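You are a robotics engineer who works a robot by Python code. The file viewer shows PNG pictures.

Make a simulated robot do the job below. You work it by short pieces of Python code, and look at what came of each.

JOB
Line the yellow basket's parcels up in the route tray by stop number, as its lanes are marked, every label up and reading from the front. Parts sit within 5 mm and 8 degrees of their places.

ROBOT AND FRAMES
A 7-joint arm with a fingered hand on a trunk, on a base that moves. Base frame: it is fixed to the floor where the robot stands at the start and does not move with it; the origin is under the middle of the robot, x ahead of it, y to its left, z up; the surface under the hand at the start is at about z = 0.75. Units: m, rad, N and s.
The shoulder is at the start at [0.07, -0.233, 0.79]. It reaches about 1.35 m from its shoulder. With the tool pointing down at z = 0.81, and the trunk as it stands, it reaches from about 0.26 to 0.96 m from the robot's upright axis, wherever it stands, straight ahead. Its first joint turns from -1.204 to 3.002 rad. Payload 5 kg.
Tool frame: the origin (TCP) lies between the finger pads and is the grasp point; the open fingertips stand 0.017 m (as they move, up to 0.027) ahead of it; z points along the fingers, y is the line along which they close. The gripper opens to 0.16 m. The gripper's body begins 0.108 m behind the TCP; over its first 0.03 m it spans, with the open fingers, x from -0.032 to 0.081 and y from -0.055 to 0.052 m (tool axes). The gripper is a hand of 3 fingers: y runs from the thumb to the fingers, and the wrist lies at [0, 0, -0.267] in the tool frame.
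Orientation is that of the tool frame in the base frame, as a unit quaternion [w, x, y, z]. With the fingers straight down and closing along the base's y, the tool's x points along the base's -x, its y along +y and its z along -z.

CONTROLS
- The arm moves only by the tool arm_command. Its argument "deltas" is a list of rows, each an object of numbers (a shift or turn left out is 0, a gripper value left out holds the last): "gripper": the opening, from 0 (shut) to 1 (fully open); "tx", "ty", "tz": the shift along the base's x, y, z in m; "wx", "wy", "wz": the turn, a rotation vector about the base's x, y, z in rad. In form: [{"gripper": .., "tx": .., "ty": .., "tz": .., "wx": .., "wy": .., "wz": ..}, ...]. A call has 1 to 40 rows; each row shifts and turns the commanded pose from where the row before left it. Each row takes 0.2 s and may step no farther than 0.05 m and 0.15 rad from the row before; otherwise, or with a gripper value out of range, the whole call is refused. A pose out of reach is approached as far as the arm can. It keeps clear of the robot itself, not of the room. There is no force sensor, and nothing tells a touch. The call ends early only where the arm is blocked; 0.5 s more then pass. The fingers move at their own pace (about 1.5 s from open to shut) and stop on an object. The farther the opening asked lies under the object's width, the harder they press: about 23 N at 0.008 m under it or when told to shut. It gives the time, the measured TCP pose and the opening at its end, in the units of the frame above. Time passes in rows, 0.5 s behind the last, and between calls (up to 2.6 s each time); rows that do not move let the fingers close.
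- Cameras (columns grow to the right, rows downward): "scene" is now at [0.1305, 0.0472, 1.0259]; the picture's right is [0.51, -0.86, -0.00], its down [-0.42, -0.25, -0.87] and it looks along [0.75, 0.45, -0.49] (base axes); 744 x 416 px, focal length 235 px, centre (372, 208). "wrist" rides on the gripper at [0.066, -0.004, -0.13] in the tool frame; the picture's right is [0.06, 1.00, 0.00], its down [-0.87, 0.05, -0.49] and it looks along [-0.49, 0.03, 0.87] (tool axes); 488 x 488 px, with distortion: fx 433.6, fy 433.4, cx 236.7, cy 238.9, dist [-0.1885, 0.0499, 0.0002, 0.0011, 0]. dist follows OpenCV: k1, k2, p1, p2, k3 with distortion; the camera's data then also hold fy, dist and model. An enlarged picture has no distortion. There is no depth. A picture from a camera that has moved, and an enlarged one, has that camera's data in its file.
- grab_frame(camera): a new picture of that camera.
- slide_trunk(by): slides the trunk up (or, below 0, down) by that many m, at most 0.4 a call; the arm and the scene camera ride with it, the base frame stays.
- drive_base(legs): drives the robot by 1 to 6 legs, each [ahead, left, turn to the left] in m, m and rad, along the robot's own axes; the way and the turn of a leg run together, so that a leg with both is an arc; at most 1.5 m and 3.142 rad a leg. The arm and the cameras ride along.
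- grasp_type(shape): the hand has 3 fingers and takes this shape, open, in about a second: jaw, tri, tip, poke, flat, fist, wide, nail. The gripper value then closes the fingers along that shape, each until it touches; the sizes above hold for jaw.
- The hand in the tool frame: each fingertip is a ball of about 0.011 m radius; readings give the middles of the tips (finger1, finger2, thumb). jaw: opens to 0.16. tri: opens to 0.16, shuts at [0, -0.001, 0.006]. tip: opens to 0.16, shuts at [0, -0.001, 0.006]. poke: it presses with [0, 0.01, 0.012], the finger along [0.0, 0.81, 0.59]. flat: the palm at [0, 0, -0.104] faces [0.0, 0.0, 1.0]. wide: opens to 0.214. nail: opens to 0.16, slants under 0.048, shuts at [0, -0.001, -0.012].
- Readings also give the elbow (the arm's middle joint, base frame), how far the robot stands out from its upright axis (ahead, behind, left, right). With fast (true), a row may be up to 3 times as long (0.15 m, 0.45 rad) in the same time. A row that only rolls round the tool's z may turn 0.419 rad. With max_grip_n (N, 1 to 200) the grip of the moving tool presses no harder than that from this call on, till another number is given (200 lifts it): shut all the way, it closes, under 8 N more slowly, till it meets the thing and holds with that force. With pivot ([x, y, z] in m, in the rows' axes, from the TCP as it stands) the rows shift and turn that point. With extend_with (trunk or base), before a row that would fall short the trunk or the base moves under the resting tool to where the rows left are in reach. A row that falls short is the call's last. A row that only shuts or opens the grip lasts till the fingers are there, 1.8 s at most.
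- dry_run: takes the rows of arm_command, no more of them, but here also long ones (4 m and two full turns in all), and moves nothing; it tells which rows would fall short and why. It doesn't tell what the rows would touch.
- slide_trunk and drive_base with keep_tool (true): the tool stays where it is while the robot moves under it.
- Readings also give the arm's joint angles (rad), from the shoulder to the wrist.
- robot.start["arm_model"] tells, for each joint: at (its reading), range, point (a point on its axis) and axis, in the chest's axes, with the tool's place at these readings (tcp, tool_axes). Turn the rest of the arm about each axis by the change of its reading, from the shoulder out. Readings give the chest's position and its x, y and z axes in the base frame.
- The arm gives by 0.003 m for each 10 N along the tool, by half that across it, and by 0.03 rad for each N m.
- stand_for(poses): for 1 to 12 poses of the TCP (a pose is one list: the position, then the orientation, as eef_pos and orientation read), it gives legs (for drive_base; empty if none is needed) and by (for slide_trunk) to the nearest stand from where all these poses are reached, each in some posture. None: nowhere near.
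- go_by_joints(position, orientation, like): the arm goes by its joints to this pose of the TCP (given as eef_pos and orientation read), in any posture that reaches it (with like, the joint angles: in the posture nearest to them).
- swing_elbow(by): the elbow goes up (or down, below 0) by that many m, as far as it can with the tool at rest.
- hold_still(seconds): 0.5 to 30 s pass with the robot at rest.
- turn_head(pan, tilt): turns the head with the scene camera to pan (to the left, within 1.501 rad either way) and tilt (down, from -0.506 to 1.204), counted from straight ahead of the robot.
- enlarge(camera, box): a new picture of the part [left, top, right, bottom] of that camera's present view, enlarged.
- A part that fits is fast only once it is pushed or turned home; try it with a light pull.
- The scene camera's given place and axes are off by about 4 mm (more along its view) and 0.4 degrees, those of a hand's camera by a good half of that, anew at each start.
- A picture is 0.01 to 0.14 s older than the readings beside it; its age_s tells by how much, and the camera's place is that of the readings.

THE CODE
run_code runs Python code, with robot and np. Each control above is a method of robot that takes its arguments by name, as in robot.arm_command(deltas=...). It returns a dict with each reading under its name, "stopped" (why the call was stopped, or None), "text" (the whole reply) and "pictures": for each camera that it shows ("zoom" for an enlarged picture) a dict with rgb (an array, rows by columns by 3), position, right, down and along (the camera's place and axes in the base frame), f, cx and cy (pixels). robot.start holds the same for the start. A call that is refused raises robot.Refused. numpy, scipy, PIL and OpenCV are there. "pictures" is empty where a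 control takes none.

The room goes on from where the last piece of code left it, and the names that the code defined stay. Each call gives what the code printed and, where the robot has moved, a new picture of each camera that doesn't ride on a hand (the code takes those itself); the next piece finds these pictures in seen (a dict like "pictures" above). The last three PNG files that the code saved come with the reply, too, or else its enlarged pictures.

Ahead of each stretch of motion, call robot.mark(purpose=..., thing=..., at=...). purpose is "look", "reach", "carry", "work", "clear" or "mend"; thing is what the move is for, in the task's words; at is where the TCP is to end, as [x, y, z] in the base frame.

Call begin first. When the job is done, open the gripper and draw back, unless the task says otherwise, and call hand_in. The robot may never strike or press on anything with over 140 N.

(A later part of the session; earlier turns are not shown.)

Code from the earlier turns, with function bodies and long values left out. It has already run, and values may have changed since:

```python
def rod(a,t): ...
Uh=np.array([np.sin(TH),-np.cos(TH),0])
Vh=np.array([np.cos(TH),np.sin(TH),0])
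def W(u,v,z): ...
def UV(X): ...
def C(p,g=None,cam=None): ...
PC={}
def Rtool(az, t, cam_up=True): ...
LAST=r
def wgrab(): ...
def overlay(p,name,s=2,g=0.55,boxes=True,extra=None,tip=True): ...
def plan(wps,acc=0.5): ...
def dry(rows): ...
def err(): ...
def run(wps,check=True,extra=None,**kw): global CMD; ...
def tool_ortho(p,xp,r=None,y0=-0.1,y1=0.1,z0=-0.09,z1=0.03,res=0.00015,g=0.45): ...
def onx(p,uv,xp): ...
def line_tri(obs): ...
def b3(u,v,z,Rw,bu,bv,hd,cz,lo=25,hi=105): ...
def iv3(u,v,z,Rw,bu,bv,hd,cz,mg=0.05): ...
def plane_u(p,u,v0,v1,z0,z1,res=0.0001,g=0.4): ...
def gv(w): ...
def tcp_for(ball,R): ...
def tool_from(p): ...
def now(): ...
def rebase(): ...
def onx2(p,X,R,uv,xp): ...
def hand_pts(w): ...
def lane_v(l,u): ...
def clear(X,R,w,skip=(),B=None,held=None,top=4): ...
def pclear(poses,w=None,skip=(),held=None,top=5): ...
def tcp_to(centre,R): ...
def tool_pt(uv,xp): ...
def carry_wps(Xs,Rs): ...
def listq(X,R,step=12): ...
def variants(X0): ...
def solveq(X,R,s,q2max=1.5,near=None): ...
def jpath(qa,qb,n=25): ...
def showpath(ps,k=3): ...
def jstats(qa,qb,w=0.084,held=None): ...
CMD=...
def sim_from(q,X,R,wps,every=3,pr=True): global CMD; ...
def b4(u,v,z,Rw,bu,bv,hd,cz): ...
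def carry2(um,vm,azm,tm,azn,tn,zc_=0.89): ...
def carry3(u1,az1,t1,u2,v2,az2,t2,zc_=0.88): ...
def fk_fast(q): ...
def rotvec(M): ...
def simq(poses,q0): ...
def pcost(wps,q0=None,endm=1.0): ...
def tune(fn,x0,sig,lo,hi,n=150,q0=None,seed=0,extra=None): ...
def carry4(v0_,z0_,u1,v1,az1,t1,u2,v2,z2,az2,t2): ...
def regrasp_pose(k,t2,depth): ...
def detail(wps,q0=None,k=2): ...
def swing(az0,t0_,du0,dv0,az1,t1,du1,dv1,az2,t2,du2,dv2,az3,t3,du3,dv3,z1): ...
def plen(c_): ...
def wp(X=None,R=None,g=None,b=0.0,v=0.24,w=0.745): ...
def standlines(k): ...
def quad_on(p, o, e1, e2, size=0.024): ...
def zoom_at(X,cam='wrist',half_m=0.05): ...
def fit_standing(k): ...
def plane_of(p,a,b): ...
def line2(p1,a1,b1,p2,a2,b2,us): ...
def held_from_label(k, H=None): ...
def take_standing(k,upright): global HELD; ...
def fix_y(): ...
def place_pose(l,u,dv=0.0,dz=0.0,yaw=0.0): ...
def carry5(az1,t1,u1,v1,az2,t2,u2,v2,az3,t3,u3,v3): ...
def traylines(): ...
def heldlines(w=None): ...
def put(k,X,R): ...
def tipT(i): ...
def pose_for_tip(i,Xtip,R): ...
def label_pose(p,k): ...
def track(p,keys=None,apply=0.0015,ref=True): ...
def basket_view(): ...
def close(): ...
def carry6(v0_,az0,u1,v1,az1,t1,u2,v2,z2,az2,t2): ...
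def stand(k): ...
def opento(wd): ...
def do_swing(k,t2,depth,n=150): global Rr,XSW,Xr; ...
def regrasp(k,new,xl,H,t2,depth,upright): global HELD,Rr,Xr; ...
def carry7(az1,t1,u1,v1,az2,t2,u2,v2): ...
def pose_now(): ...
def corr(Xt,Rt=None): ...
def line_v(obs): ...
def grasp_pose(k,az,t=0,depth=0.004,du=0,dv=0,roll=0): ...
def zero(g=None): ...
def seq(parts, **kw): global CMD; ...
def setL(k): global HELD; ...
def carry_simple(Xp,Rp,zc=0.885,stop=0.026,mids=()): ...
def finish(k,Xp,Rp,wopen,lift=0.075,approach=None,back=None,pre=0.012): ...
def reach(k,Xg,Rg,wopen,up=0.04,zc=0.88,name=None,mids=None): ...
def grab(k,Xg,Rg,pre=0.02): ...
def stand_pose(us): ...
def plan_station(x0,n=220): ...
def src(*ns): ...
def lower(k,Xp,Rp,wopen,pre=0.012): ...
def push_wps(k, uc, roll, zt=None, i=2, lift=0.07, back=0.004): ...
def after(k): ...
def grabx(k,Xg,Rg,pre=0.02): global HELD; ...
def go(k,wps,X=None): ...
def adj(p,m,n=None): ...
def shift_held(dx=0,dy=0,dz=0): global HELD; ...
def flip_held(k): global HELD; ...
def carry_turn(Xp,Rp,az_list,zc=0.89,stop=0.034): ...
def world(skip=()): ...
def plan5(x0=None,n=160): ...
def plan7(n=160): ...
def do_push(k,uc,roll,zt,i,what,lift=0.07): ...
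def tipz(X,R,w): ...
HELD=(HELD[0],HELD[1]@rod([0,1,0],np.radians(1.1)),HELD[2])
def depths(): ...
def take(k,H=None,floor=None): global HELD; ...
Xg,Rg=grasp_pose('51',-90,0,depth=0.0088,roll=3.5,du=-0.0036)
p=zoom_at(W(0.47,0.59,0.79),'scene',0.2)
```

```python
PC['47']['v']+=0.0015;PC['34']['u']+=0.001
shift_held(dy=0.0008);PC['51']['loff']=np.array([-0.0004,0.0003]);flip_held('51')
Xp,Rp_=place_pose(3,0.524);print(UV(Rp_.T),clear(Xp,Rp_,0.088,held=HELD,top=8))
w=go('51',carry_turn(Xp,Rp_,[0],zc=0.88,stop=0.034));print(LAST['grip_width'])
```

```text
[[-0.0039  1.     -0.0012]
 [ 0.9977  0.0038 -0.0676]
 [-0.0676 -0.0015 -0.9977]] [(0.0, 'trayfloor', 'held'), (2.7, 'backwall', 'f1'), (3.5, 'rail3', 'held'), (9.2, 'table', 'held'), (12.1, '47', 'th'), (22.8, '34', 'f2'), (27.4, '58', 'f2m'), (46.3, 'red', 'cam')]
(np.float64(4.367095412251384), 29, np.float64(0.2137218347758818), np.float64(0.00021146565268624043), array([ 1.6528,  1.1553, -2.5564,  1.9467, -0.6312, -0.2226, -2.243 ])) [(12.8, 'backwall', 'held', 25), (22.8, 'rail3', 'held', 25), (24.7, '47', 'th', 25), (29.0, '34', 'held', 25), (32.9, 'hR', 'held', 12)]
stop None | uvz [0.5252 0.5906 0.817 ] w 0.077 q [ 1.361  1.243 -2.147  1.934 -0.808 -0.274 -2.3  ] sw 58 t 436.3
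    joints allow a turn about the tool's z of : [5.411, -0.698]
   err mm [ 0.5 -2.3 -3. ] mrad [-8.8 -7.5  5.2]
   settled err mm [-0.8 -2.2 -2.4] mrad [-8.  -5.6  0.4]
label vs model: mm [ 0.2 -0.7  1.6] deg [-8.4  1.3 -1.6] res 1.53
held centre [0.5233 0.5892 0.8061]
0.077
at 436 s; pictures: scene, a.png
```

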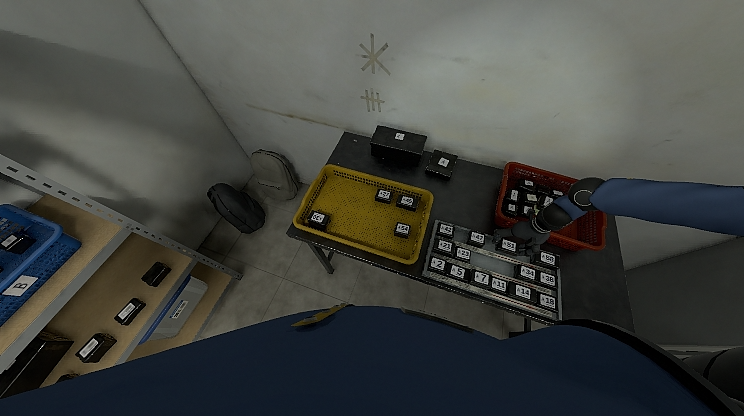

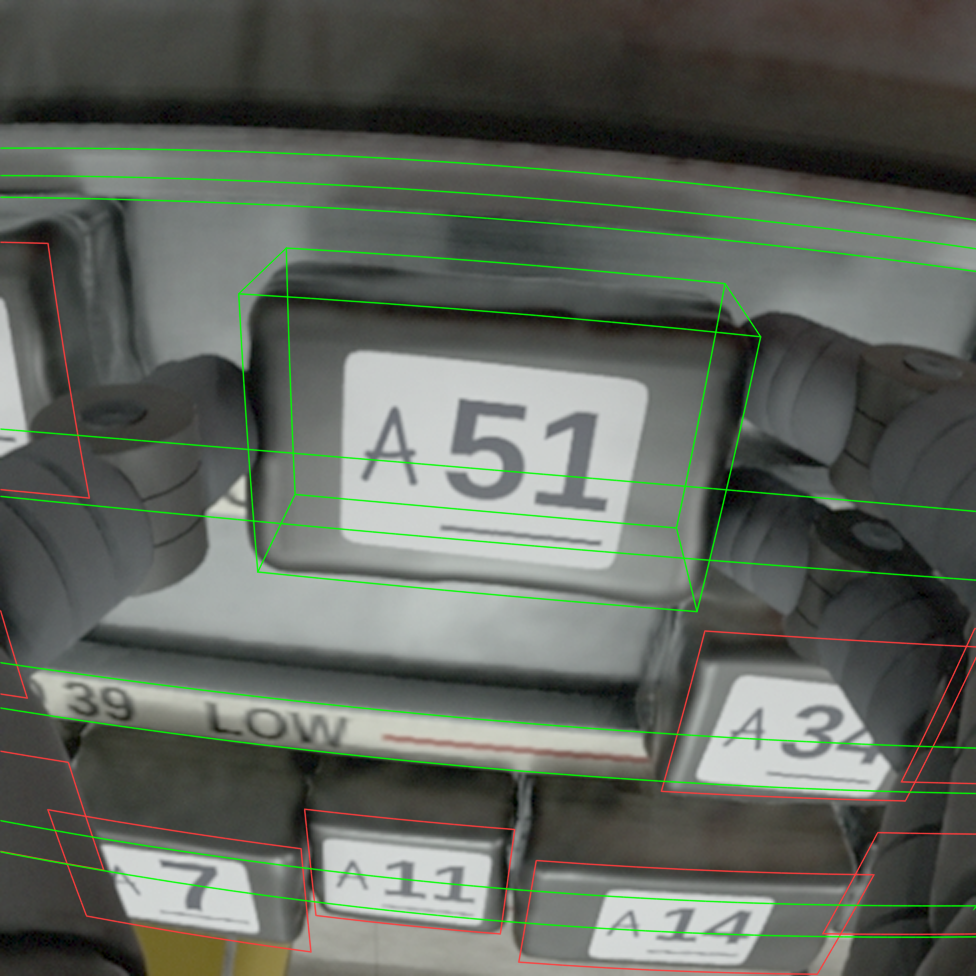

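```python
Xp,Rp_=place_pose(3,0.524,dv=-0.0006)
finish('51',Xp,Rp_,0.0885,lift=0.08)
```

```text
corr mm [0.5 2.2 2.5]
stop None | uvz [0.5253 0.5923 0.785 ] w 0.077 q [ 1.306  1.215 -2.149  1.887 -0.737 -0.283 -2.33 ] sw 56 t 437.3
    joints allow a turn about the tool's z of : [5.411, -0.698]
   err mm [ 0.1 -2.2 -3.6] mrad [-5.3 -5.4  4.7]
[[0.0147, 0.0489, 0.0057], [-0.0151, 0.0491, 0.0059], [-0.0004, -0.0503, 0.0051]]
51 put at [0.5247 0.5923 0.7732] yaw 0.4
stop None | uvz [0.525 0.593 0.866] w 0.0884 q [ 1.445  1.302 -2.129  2.009 -0.894 -0.267 -2.279] sw 62 t 439.6
    joints allow a turn about the tool's z of : [5.236, -0.698]
   err mm [-0.2 -1.5 -2.6] mrad [-3.5 -6.2  4.6]
[[0.0161, 0.0546, 0.0055], [-0.0149, 0.0535, 0.0068], [-0.0001, -0.0562, 0.005]]
   settled err mm [ 0.2 -2.  -2.2] mrad [ 0.  -6.5  4. ]
common [-0. -0.] {'51': ([-0.4, -1.5], np.float64(0.0))}
  moved 51
51 u 0.4838..0.5648 dv -0.7 yaw 0.4
at 440 s; pictures: scene, a.png
```

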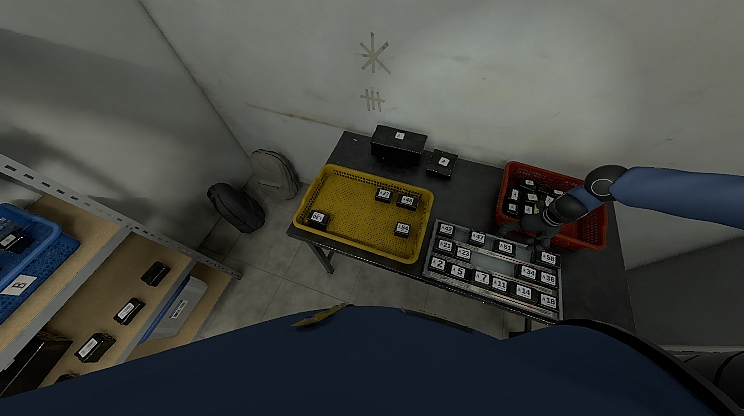

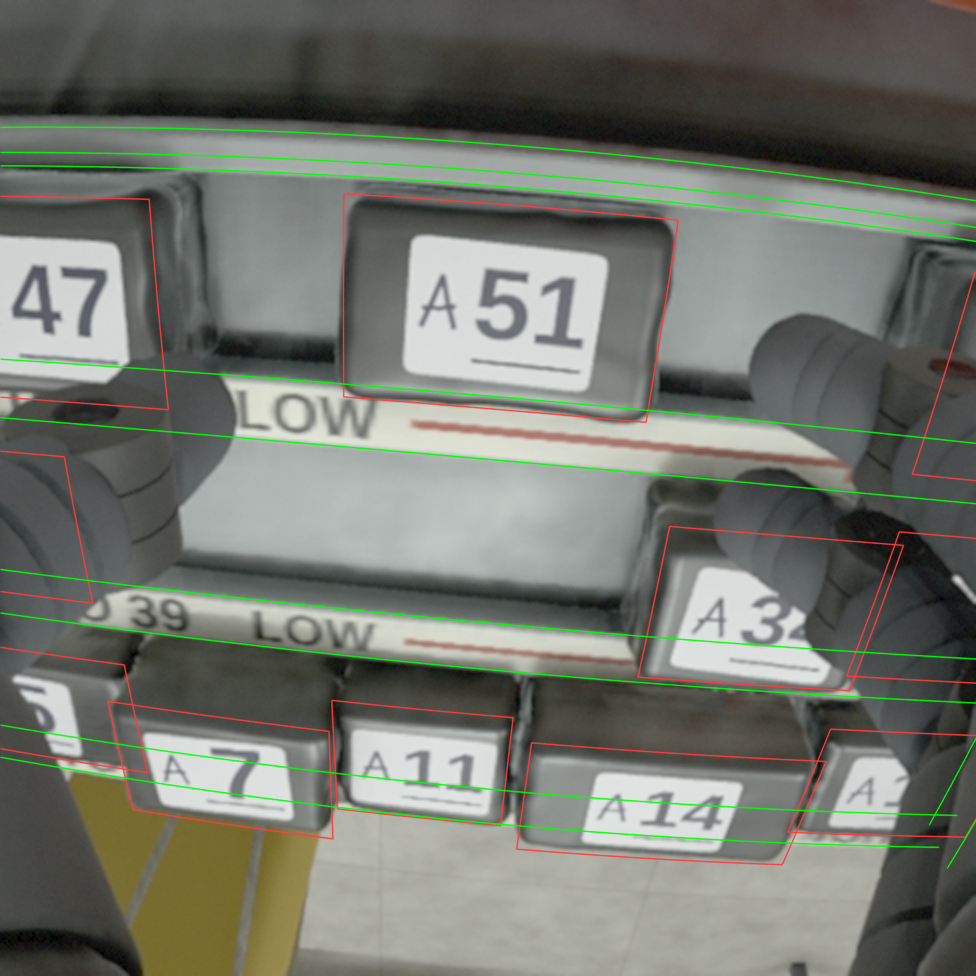

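```python
Xg,Rg=grasp_pose('45',0,0,depth=0.0078,roll=4.5,dv=-0.0035)
for dz,dv in[(0.012,0),(0.008,0),(0.005,0),(0.002,-0.002),(0,-0.004)]:print(dz,dv,clear(Xg+[0,0,dz]+dv*Vh,Rg,0.064,top=3),(PC['45']['z']-tipz(Xg+[0,0,dz],Rg,0.05)[:,2]))
o=reach('45',Xg,Rg,0.0645,up=0.042,zc=0.878);print(LAST['fingertips'])
w=wgrab();B=[b for b in world() if b[0] in('rimB','wB')];ex=[]
for n,u,v,z,a,b,h,y in B:
    P=[W(uu,v-b,z+h) for uu in np.linspace(0,0.17,10)];ex+=list(zip(P[:-1],P[1:]))
overlay(C(w,cam='w'),'a.png',tip=False,extra=ex)
```

```text
0.012 0 [(1.7, 'rimB', 'th'), (3.3, '45', 'th'), (7.0, 'wB', 'th')] [-0.0014 -0.0014 -0.007 ]
0.008 0 [(0.6, 'rimB', 'th'), (1.7, '45', 'th'), (3.7, 'wB', 'th')] [ 0.0026  0.0026 -0.003 ]
0.005 0 [(-0.5, 'rimB', 'th'), (1.2, '45', 'th'), (1.4, 'wB', 'th')] [ 0.0056  0.0056 -0.    ]
0.002 -0.002 [(-0.8, '45', 'th'), (0.7, 'rimB', 'th'), (1.3, 'wB', 'th')] [0.0086 0.0086 0.003 ]
0 -0.004 [(-2.8, '45', 'th'), (1.7, 'rimB', 'th'), (2.5, 'wB', 'th')] [0.0106 0.0106 0.005 ]
(np.float64(1.490844609780142), 14, np.float64(0.22308267077709298), np.float64(0.0002041794618091922), array([ 1.2916,  0.4933, -1.8856,  1.6988, -1.1478, -0.3803, -0.1339])) [(14.5, 'rimB', 'th', 13), (25.6, '45', 'f1', 13), (35.3, 'hR', 'f1', 9), (35.4, 'wB', 'th', 13), (45.7, '47', 'f2', 3)]
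stop None | uvz [0.0927 0.6702 0.8272] w 0.0642 q [ 1.283  0.503 -1.881  1.7   -1.134 -0.384 -0.152] sw 80 t 442.8
    joints allow a turn about the tool's z of : [3.316, -3.142]
   err mm [-1.  -0.8 -3.9] mrad [-5.6  6.7  6.3]
[[0.1087 0.6281 0.8177]
 [0.0782 0.6277 0.8181]
 [0.0921 0.715  0.8258]]
   settled err mm [ 0.6 -1.8 -3.5] mrad [-5.1  6.5  6.8]
common [-0. -0.] {'45': ([-0.3, -0.2], np.float64(0.2))}
[[0.0154, 0.0429, 0.0063], [-0.0151, 0.0428, 0.0061], [0.0001, -0.0446, 0.0047]]
at 443 s; pictures: scene, a.png
```

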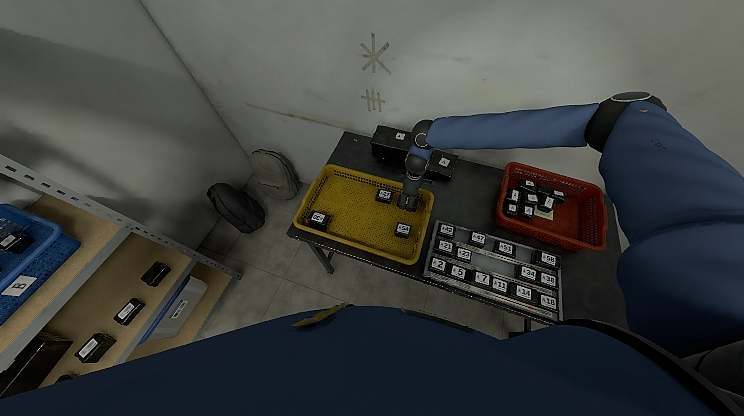

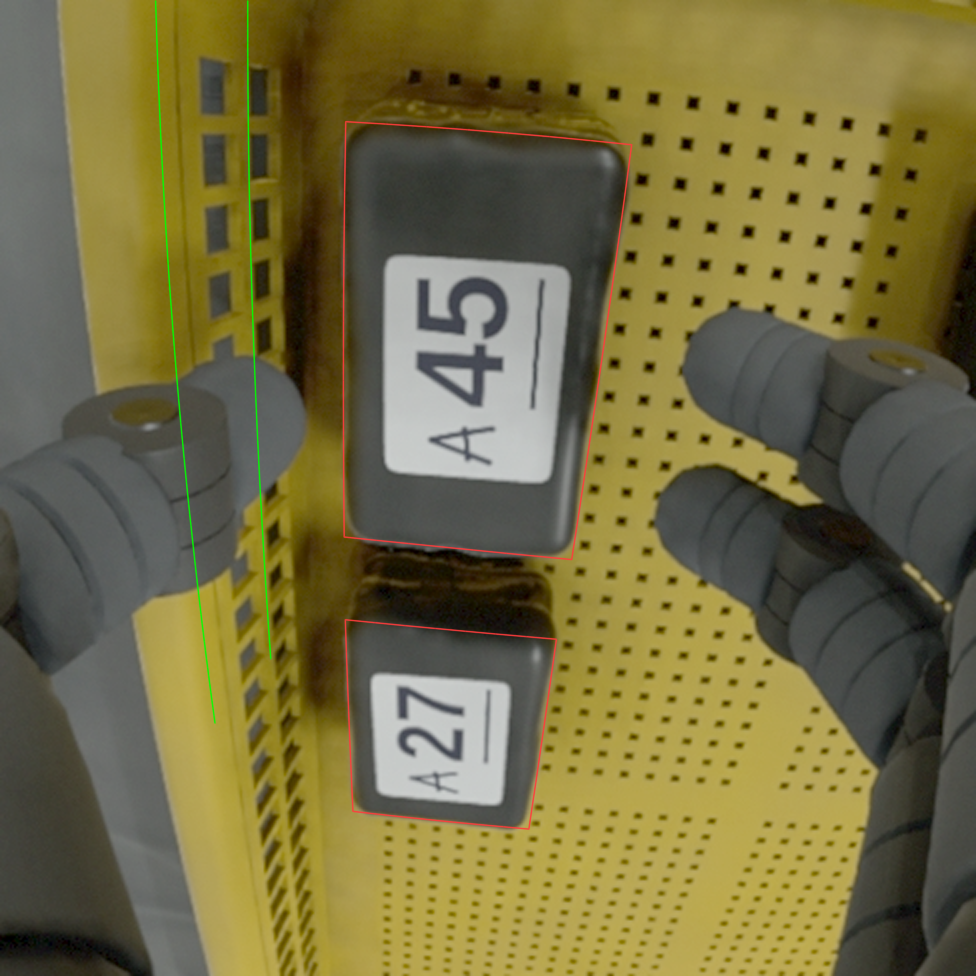

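```python
Xg,Rg=grasp_pose('45',0,0,depth=0.008,roll=4.5,dv=-0.0037)
Xg2,Rg2=corr(Xg,Rg)
r=seq([[wp(Xg2+[0,0,0.016],Rg2,v=0.08,b=0.002),wp(Xg2+[0,0,0.006]-0.0005*Vh,v=0.04,b=0.002),wp(Xg2-0.004*Vh,v=0.025)],'rest',0])
PC['45']['v']-=0.007
w=take('45');x=held_from_label('45');print(PC['45']['loff'],np.degrees(PC['45']['lskew']),LAST['grip_width'],HELD);depths()
overlay(C(w,cam='w'),'a.png',tip=False,extra=heldlines(w))
```

```text
corr mm [-0.3  1.6  3.6]
stop None | uvz [0.0928 0.6693 0.7909] w 0.0502 q [ 1.239  0.483 -1.895  1.642 -1.093 -0.405 -0.192] sw 79 t 445.2
    joints allow a turn about the tool's z of : [3.316, -3.142]
   err mm [-0.6  0.9 -1.6] mrad [-7.6  6.  10. ]
[[0.0151, 0.0354, 0.0062], [-0.0148, 0.036, 0.0062], [-0.0005, -0.0368, 0.0049]]
held [-0.      0.0004  0.0181]
label vs model: mm [-2.9 -0.6 -1.2] deg [0.8 1.6 1.4] res 0.38
[-0.0015 -0.0004] 1.134891213737095 0.0502 (array([-0.    ,  0.0004,  0.0181]), array([[ 1.    ,  0.0009,  0.001 ],
       [ 0.0009, -0.9972, -0.0753],
       [ 0.0009,  0.0753, -0.9972]]), (0.094, 0.053, np.float64(0.038486797656890226)))
tip depths mm [10.0, 10.0, 3.2]
at 445 s; pictures: scene, a.png
```

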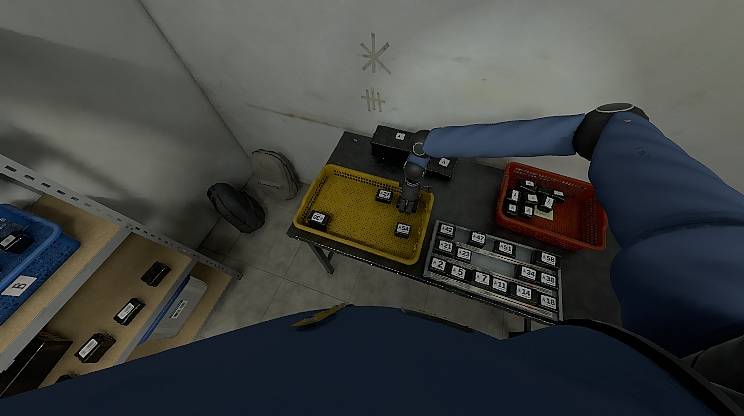

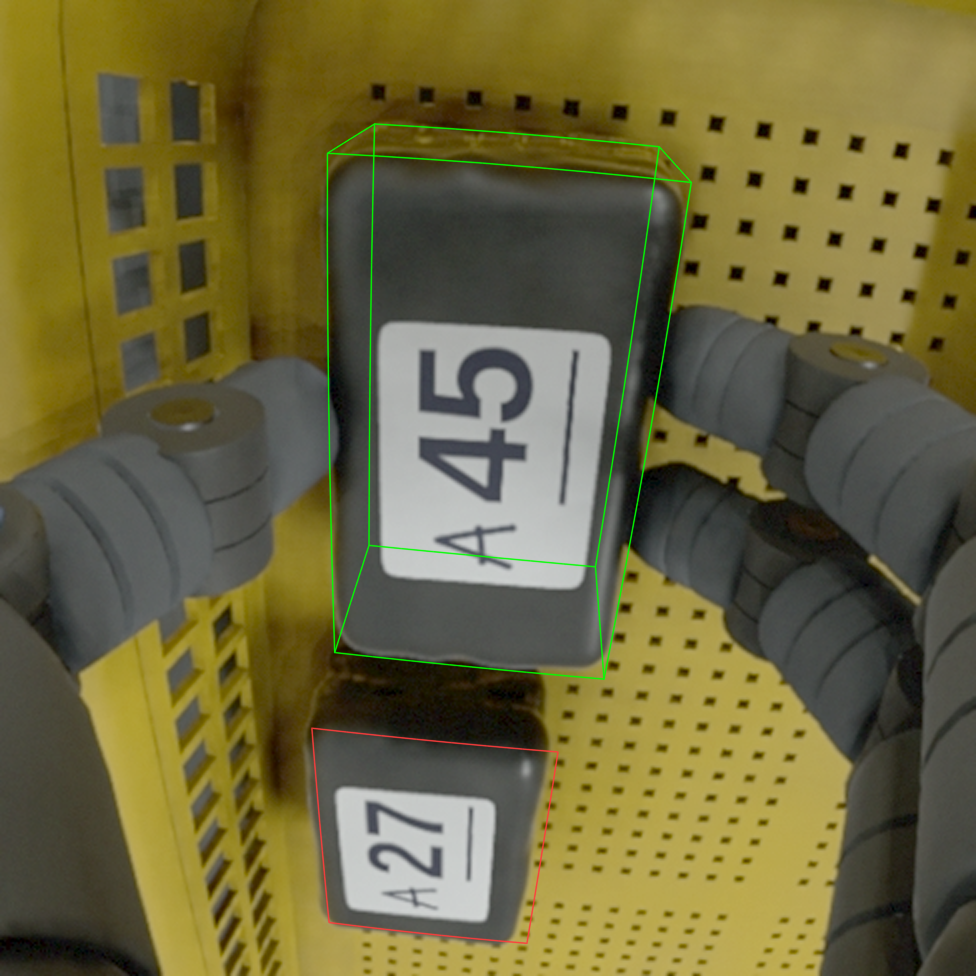

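```python
shift_held(dx=-0.0007);HELD=(HELD[0],HELD[1],(0.0935,0.053,HELD[2][2]));PC['45']['L']=0.0935
Xf,Rf=place_pose(3,0.371);print(clear(Xf,Rf,0.059,held=HELD,skip=('47',),top=7))
Xp,Rp_=place_pose(3,0.3265,dz=0.0375);print(clear(Xp,Rp_,0.05,held=HELD,top=4))
X0=CMD[0];u0,v0,_=UV(X0)[0];u1,v1,_=UV(Xp)[0]
wps=[wp(X0+[0,0,0.03],v=0.08),wp(W(u0+0.01,v0-0.005,0.882),b=0.035),wp(W(u1-0.035,v1,0.878),Rp_,b=0.03),wp(Xp+[0,0,0.012]-0.002*Uh,v=0.12)]
w=go('45',wps);print(LAST['grip_width'])
p=zoom_at(W(0.36,0.59,0.80),'scene',0.09);overlay(p,'b.png',s=2,tip=False,extra=heldlines(w))
```

```text
[(-0.8, '23', 'f1'), (-0.0, 'trayfloor', 'held'), (1.2, 'backwall', 'th'), (2.9, '42', 'held'), (3.5, 'rail3', 'held'), (9.2, 'table', 'held'), (9.3, '21', 'f2')]
[(3.2, '42', 'held'), (4.4, '47', 'held'), (16.1, 'backwall', 'held'), (16.4, '21', 'f2')]
(np.float64(1.1086550346491297), 11, np.float64(0.08688947487382293), np.float64(0.00025455354322469057), array([ 1.2663,  0.9387, -1.9445,  2.046 , -1.0574, -0.5105, -0.2875])) [(8.7, '47', 'held', 7), (15.2, '42', 'held', 7), (20.7, 'hR', 'held', 3), (26.7, '21', 'f2', 7), (27.7, 'backwall', 'held', 7)]
stop None | uvz [0.3241 0.5893 0.8447] w 0.0496 q [ 1.272  0.932 -1.95   2.039 -1.054 -0.496 -0.297] sw 72 t 447.8
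    joints allow a turn about the tool's z of : [3.316, -2.793]
   err mm [-1.1 -0.3 -2.4] mrad [-8.9  2.8  8. ]
   settled err mm [ 0.1 -1.2 -3.1] mrad [-8.1  2.6  9. ]
label vs model: mm [-1.7 -0.8 -0.4] deg [0.5 1.1 1.6] res 0.13
held centre [0.3246 0.5893 0.8258]
0.0496
at 448 s; pictures: scene, a.png, b.png
```

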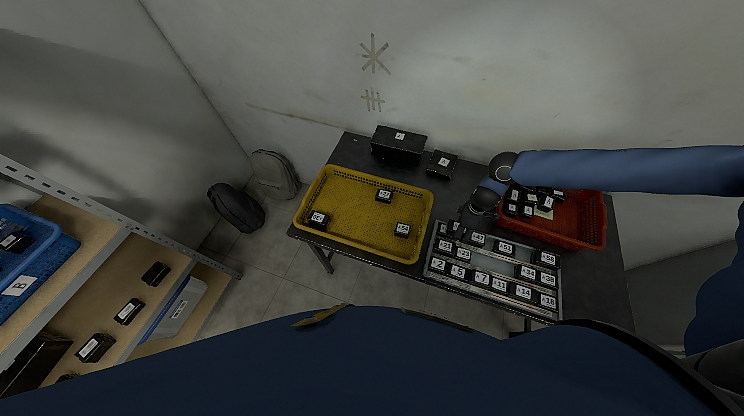

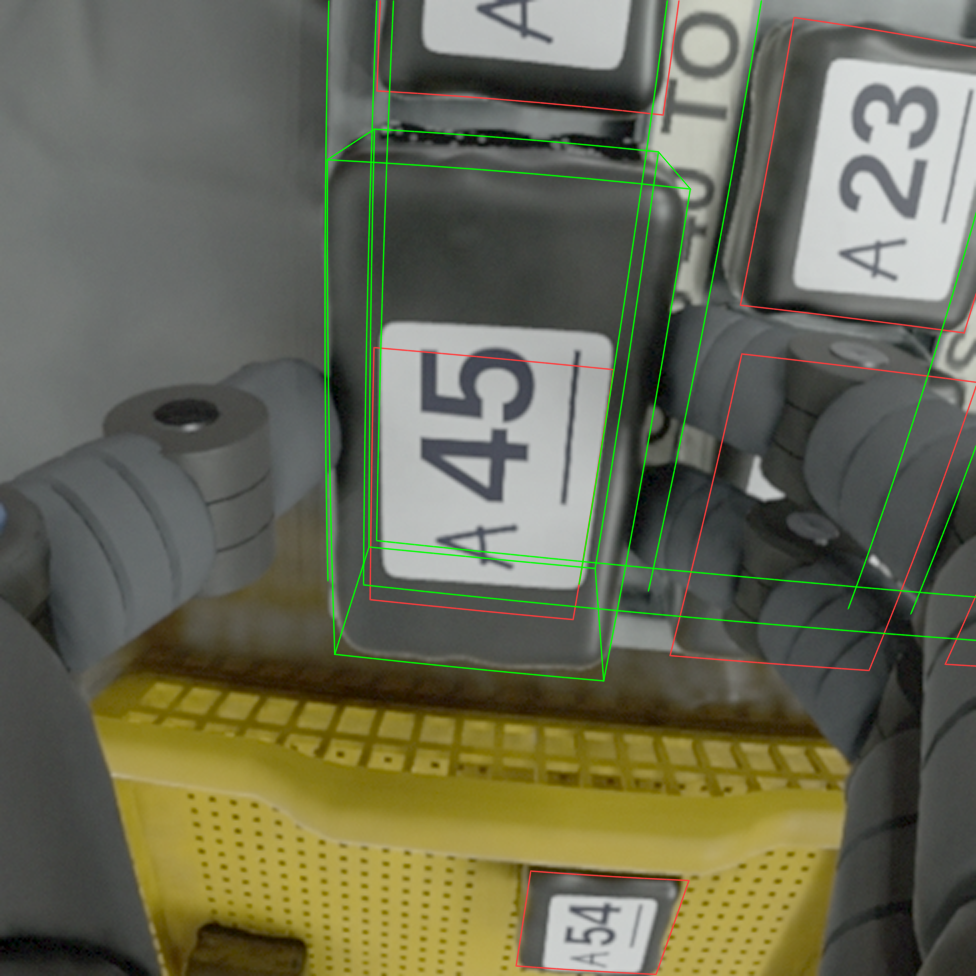

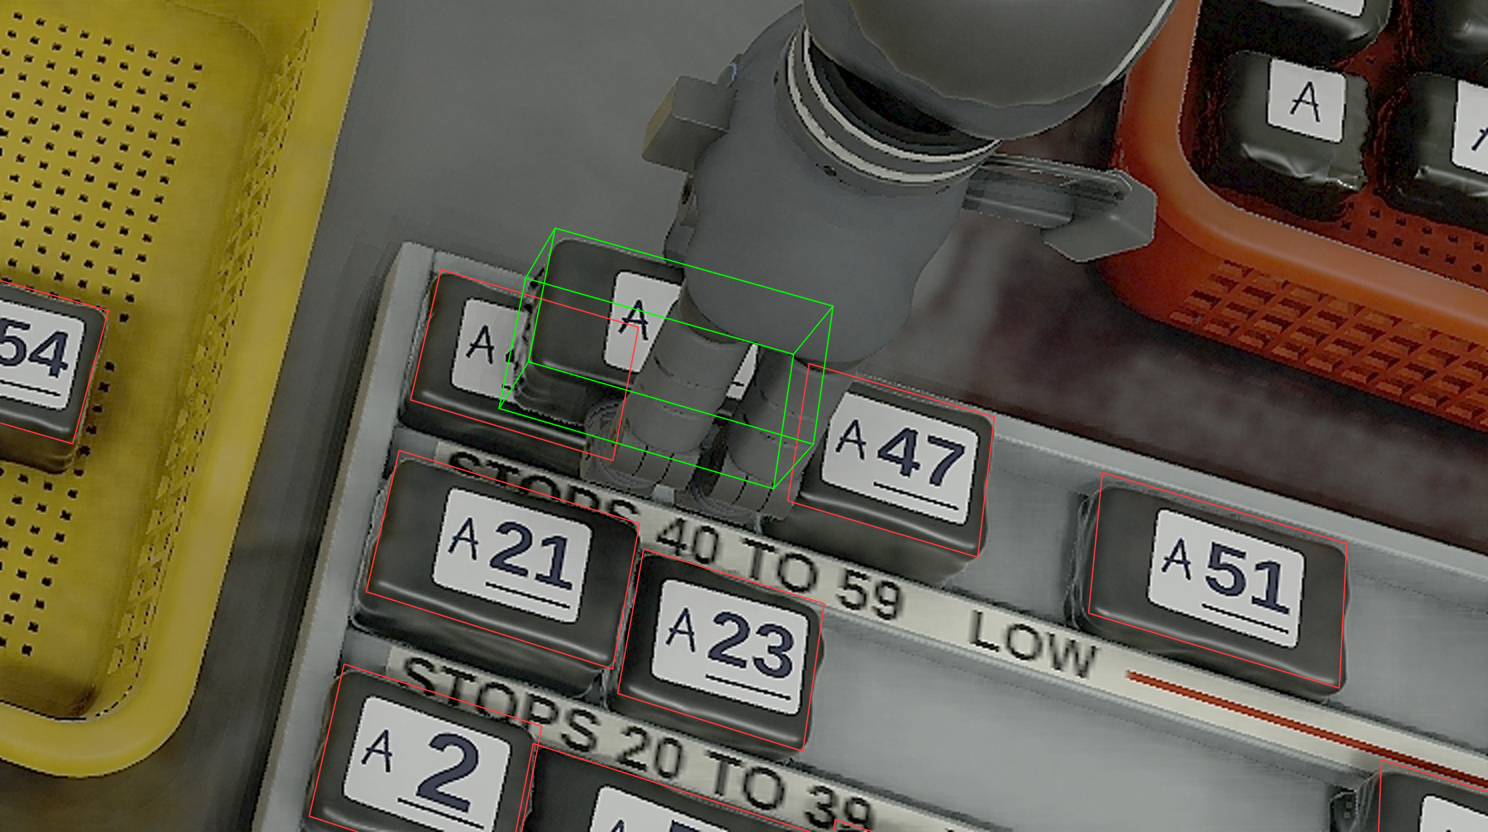

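```python
Xa_,Ra_=place_pose(3,0.3265,dz=0.0372);Xb_,_=place_pose(3,0.3716,dz=0.0368)
Xa2,Ra2=corr(Xa_,Ra_);Xb2=Xb_+(Xa2-Xa_)
robot.mark(purpose='work',thing='parcel 47, push it along its lane with parcel 45 to make room',at=Xb_.tolist())
r=seq([[wp(Xa2,Ra2,v=0.05,b=0.002),wp(Xb2-0.006*Uh,v=0.045),wp(Xb2,v=0.025)]])
w,X,R=now();held_from_label('45');print('held centre',UV(X+R@HELD[0])[0]);overlay(C(w,cam='w'),'a.png',tip=False,extra=heldlines(w))
PC['47']['u']=UV(X+R@HELD[0])[0][0]+0.0935/2+0.0315
p=zoom_at(W(0.39,0.59,0.80),'scene',0.11);print(track(p,['42','47','51','21'],apply=None,ref=False));overlay(p,'b.png',s=2,tip=False,extra=heldlines(w))
```

```text
corr mm [0.1 1.  2.9]
stop None | uvz [0.3722 0.591  0.8345] w 0.0496 q [ 1.264  1.012 -1.972  2.037 -0.997 -0.504 -0.387] sw 69 t 449.5
    joints allow a turn about the tool's z of : [3.491, -2.618]
   err mm [-0.2  0.2 -2.8] mrad [-8.3  5.1 11.4]
[[0.0151, 0.0354, 0.0062], [-0.0148, 0.036, 0.0062], [-0.0008, -0.0362, 0.0053]]
   settled err mm [ 0.6 -0.7 -3.8] mrad [-8.4  2.2  9.5]
label vs model: mm [-1.6 -0.8 -0.3] deg [0.7 1.1 1.5] res 0.06
held centre [0.3723 0.5911 0.8154]
common [ 0. -0.] {'42': ([0.5, -0.2], np.float64(0.0)), '51': ([1.0, -0.3], np.float64(-0.1)), '21': ([0.6, -0.2], np.float64(-0.0))}
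{'42': array([ 0.0005, -0.0002,  0.    ]), '51': array([ 0.001 , -0.0003, -0.0022]), '21': array([ 0.0006, -0.0002, -0.0005])}
at 450 s; pictures: scene, a.png, b.png
```

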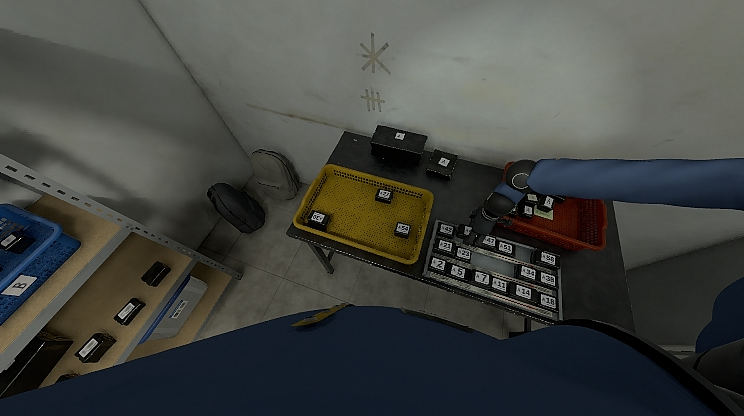

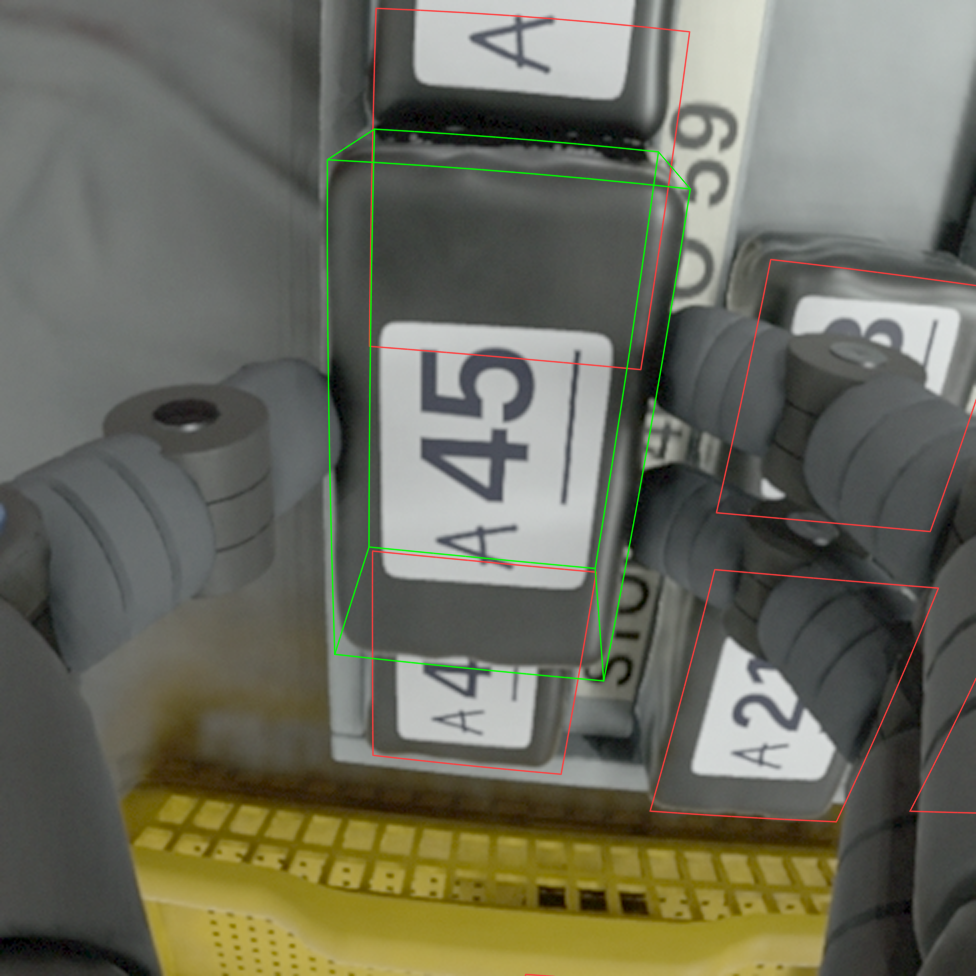

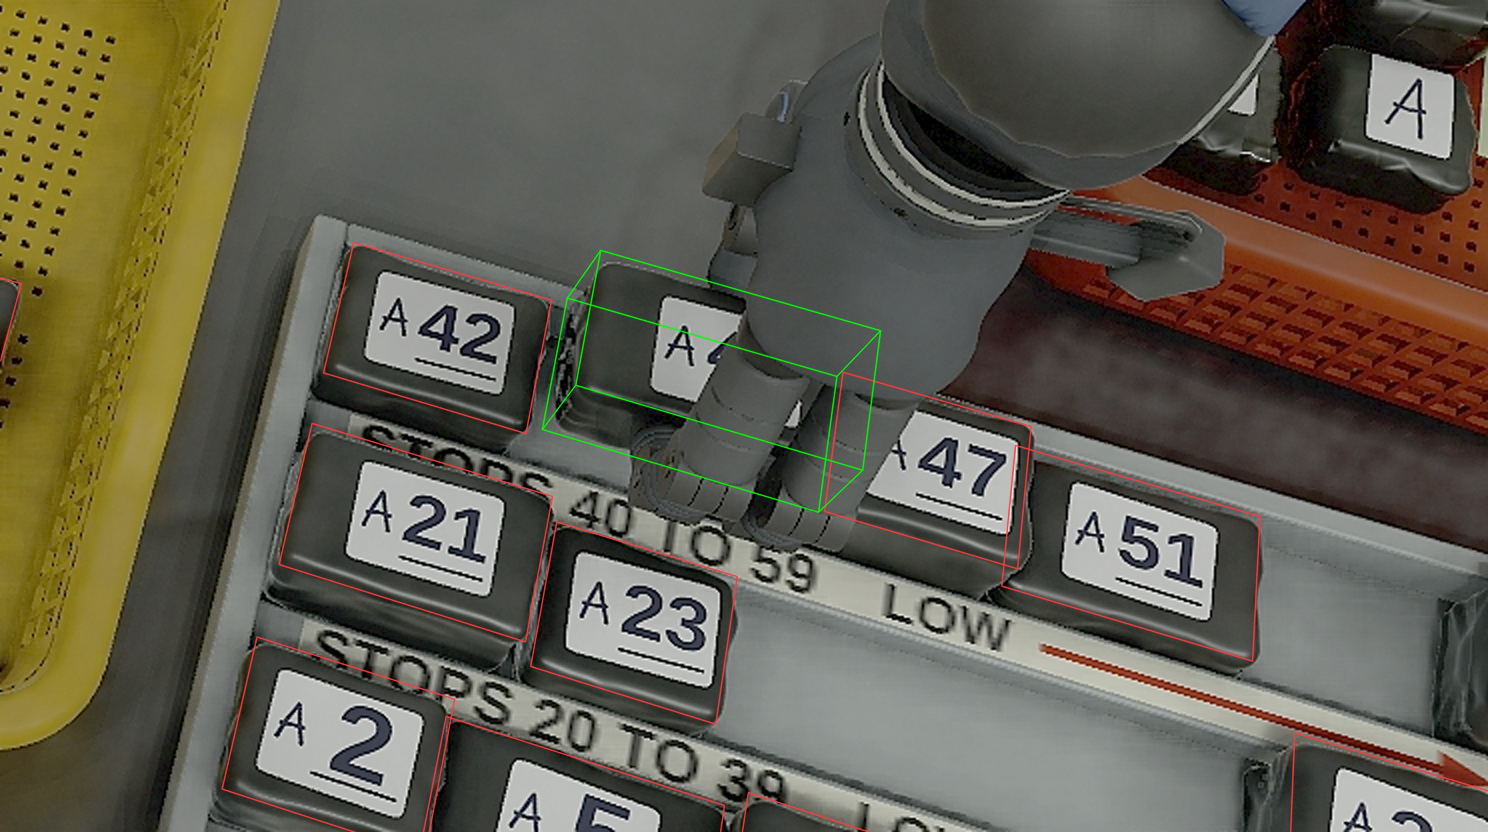

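```python
Xp,Rp_=place_pose(3,0.3711,dv=0.0008,dz=0.0003)
robot.mark(purpose='carry',thing='parcel 45',at=Xp.tolist())
Xp2,_=corr(Xp,Rp_)
r=seq([[wp(Xp2+[0,0,0.028],v=0.04,b=0.002),wp(Xp2+[0,0,0.01],v=0.06),wp(Xp2,v=0.035)]]);w,X,R=pose_now();put('45',X,R)
robot.mark(purpose='clear',thing='parcel 45',at=(CMD[0]+[0,0,0.075]).tolist())
r=seq([0.0585,[wp(CMD[0]+[0,0,0.02],v=0.08),wp(CMD[0]+[0,0,0.075],v=0.18)]]);after('45')
```

```text
corr mm [-0.4  0.5  3.6]
stop None | uvz [0.3709 0.5912 0.798 ] w 0.0496 q [ 1.21   0.988 -1.974  1.979 -0.941 -0.52  -0.431] sw 68 t 450.8
    joints allow a turn about the tool's z of : [3.491, -2.618]
   err mm [-0.5  0.  -3.5] mrad [-12.    3.6   9.5]
[[0.0151, 0.0354, 0.0062], [-0.0148, 0.036, 0.0062], [-0.0008, -0.0362, 0.0053]]
45 put at [0.371  0.5902 0.7806] yaw 0.2
stop None | uvz [0.3709 0.5905 0.8731] w 0.0573 q [ 1.318  1.037 -1.957  2.093 -1.065 -0.482 -0.339] sw 71 t 453.0
    joints allow a turn about the tool's z of : [3.316, -2.618]
   err mm [-0.4 -0.6 -3.4] mrad [-6.8  1.5  9.4]
[[0.0144, 0.0396, 0.0062], [-0.0149, 0.0393, 0.0057], [-0.0002, -0.041, 0.005]]
   settled err mm [ 0.2 -2.1 -4.2] mrad [-7.8  3.8  8.4]
common [ 0. -0.] {'45': ([0.7, -1.1], np.float64(0.6))}
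  moved 45
45 u 0.3249..0.4184 dv -1.7 yaw 0.8
at 453 s; pictures: scene, a.png
```

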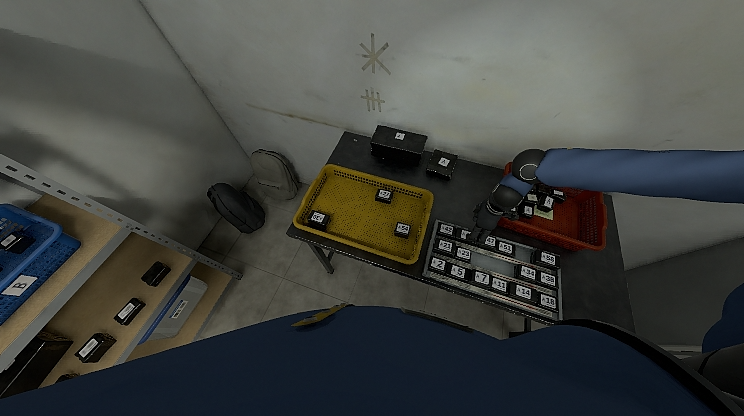

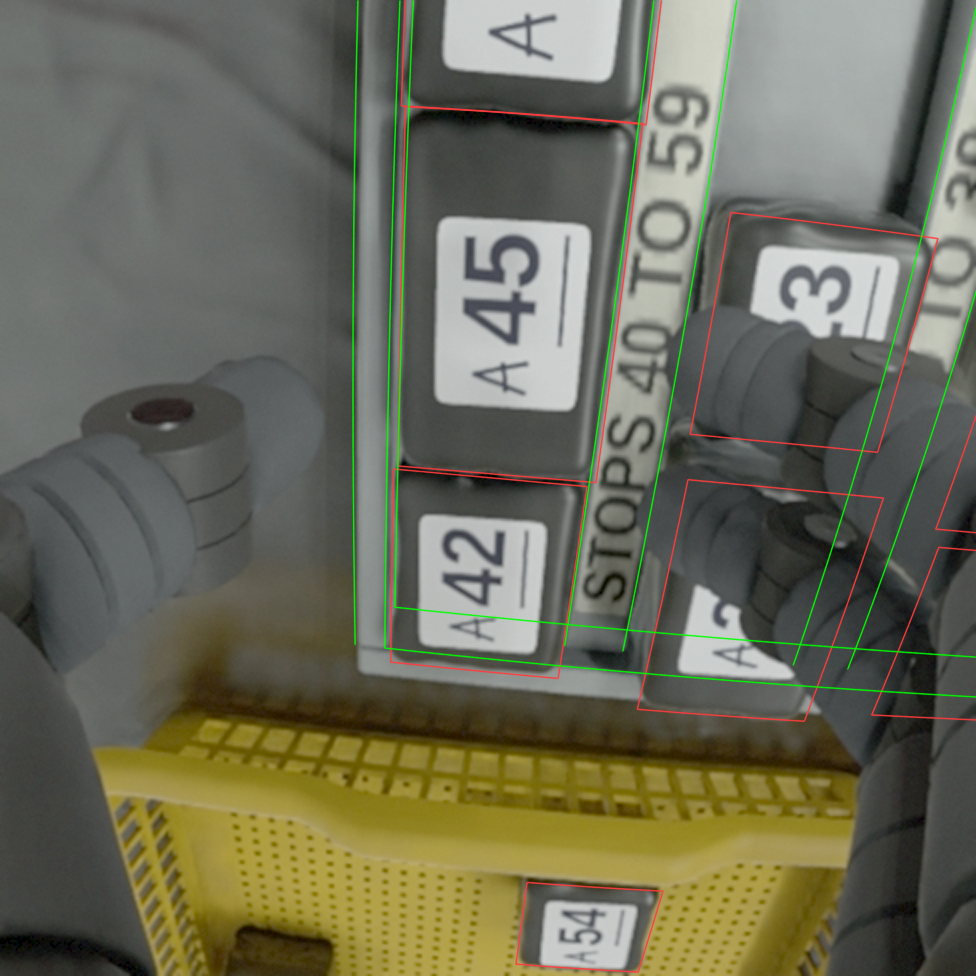

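```python
PC['54']['u']-=0.0008
for roll,dep in[(0,0.0055),(1.5,0.006)]:
    R=Rtool(0,0)@rod([1,0,0],np.radians(roll));X=tcp_for(W(0.599,lane_v(3,0.599)+0.001,0.8025-dep),R);print(roll,clear(X,R,0.058,top=5),pclear([(X+[0,0,d],R,0) for d in np.linspace(0,0.08,9)],w=0.058))
Xg,Rg=grasp_pose('54',0,0,depth=0.0058,roll=0);print(clear(Xg,Rg,0.068,top=3))
o=reach('54',Xg,Rg,0.068,up=0.04,zc=0.875)
```

```text
0 [(0.2, '34', 'f1'), (3.6, 'backwall', 'th'), (11.6, '58', 'f1'), (12.3, '51', 'f2'), (14.0, 'rail3', 'f1')] [(0.2, '34', 'f1', 0), (3.6, 'backwall', 'th', 0), (11.6, '58', 'f1', 0), (12.3, '51', 'f2', 0), (14.0, 'rail3', 'f1', 0)]
1.5 [(-1.1, '34', 'f1'), (4.1, 'backwall', 'th'), (11.6, '58', 'f1'), (11.8, '51', 'f2'), (12.5, 'rail3', 'f1')] [(-1.1, '34', 'f1', 0), (4.1, 'backwall', 'th', 0), (11.6, '58', 'f1', 0), (11.8, '51', 'f2', 0), (12.5, 'rail3', 'f1', 0)]
[(6.8, '54', 'th'), (23.5, 'bfloor', 'f1'), (27.0, 'table', 'f1')]
(np.float64(0.913034869285981), 9, np.float64(0.09093957567283129), np.float64(0.00025984910064909034), array([ 1.2507,  0.5135, -1.9148,  1.933 , -1.1936, -0.4376,  0.0546])) [(27.6, '54', 'th', 8), (36.3, 'hR', 'f2', 4), (48.3, 'rimR', 'f2', 4), (51.6, '21', 'f2', 1), (56.0, 'wR', 'f1', 8)]
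stop None | uvz [0.1071 0.5306 0.8315] w 0.0671 q [ 1.244  0.517 -1.906  1.932 -1.194 -0.435  0.042] sw 81 t 455.3
    joints allow a turn about the tool's z of : [2.967, -3.142]
   err mm [-3.  -2.4 -3.5] mrad [-10.6   4.1   6.1]
[[0.1229 0.4862 0.8252]
 [0.0938 0.4854 0.8262]
 [0.1058 0.5765 0.8258]]
   settled err mm [-1.5 -2.6 -2.1] mrad [-9.3  2.3  6.1]
common [-0. -0.] {'54': ([-0.8, -0.6], np.float64(0.2))}
at 455 s; pictures: scene, a.png
```

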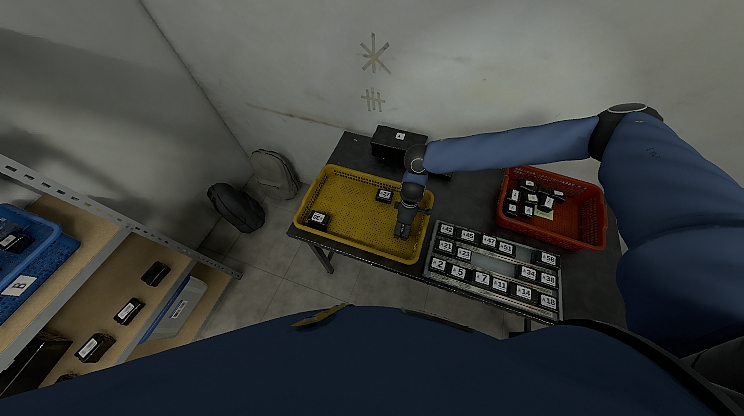

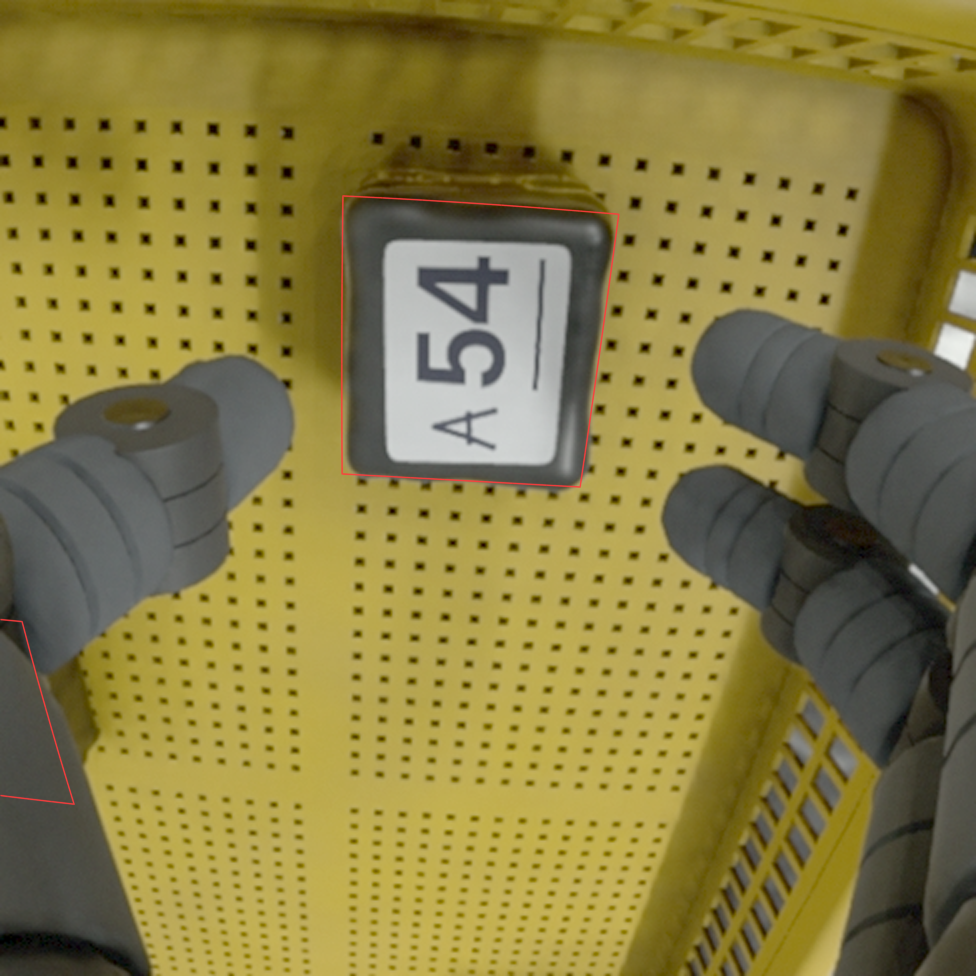

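```python
PC['54']['u']-=0.0009;PC['54']['v']-=0.0005
Xg,Rg=grasp_pose('54',0,0,depth=0.0054,roll=-1)
x=grabx('54',Xg,Rg,pre=0.015);print(LAST['grip_width'],HELD);depths()
Xp,Rp_=place_pose(3,0.5995,dv=0.001);print(clear(Xp,Rp_,0.058,held=HELD,top=12))
```

```text
corr mm [1.8 2.6 2.3]
stop None | uvz [0.1096 0.535  0.794 ] w 0.0496 q [ 1.206  0.508 -1.927  1.864 -1.138 -0.443 -0.016] sw 80 t 457.8
    joints allow a turn about the tool's z of : [3.142, -3.142]
   err mm [-1.4 -0.1 -3.8] mrad [-9.1  6.8  3.2]
[[0.0151, 0.0352, 0.0062], [-0.0146, 0.036, 0.0056], [-0.0007, -0.0364, 0.0047]]
held [-0.0012 -0.0007  0.02  ]
label vs model: mm [-0.6 -0.8 -2.8] deg [0.9 1.5 1.9] res 0.92
loff [ 0.0003 -0.0002] 2.08368952492185
0.0496 (array([-0.0012, -0.0007,  0.02  ]), array([[ 1.    , -0.0009, -0.0024],
       [-0.0009, -0.9998,  0.0176],
       [-0.0024, -0.0176, -0.9998]]), (0.062, 0.053, np.float64(0.0423185329365483)))
tip depths mm [6.8, 6.1, 6.5]
[(-0.6, '34', 'f1'), (0.0, 'trayfloor', 'held'), (1.2, 'backwall', 'th'), (3.2, '58', 'held'), (3.6, '51', 'held'), (4.5, 'rail3', 'held'), (9.2, 'table', 'held'), (13.2, 'red', 'thm'), (18.6, '38', 'f1'), (61.9, 'rail2', 'f1'), (70.3, '14', 'f1m'), (78.7, '18', 'f1')]
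at 458 s; pictures: scene, a.png
```

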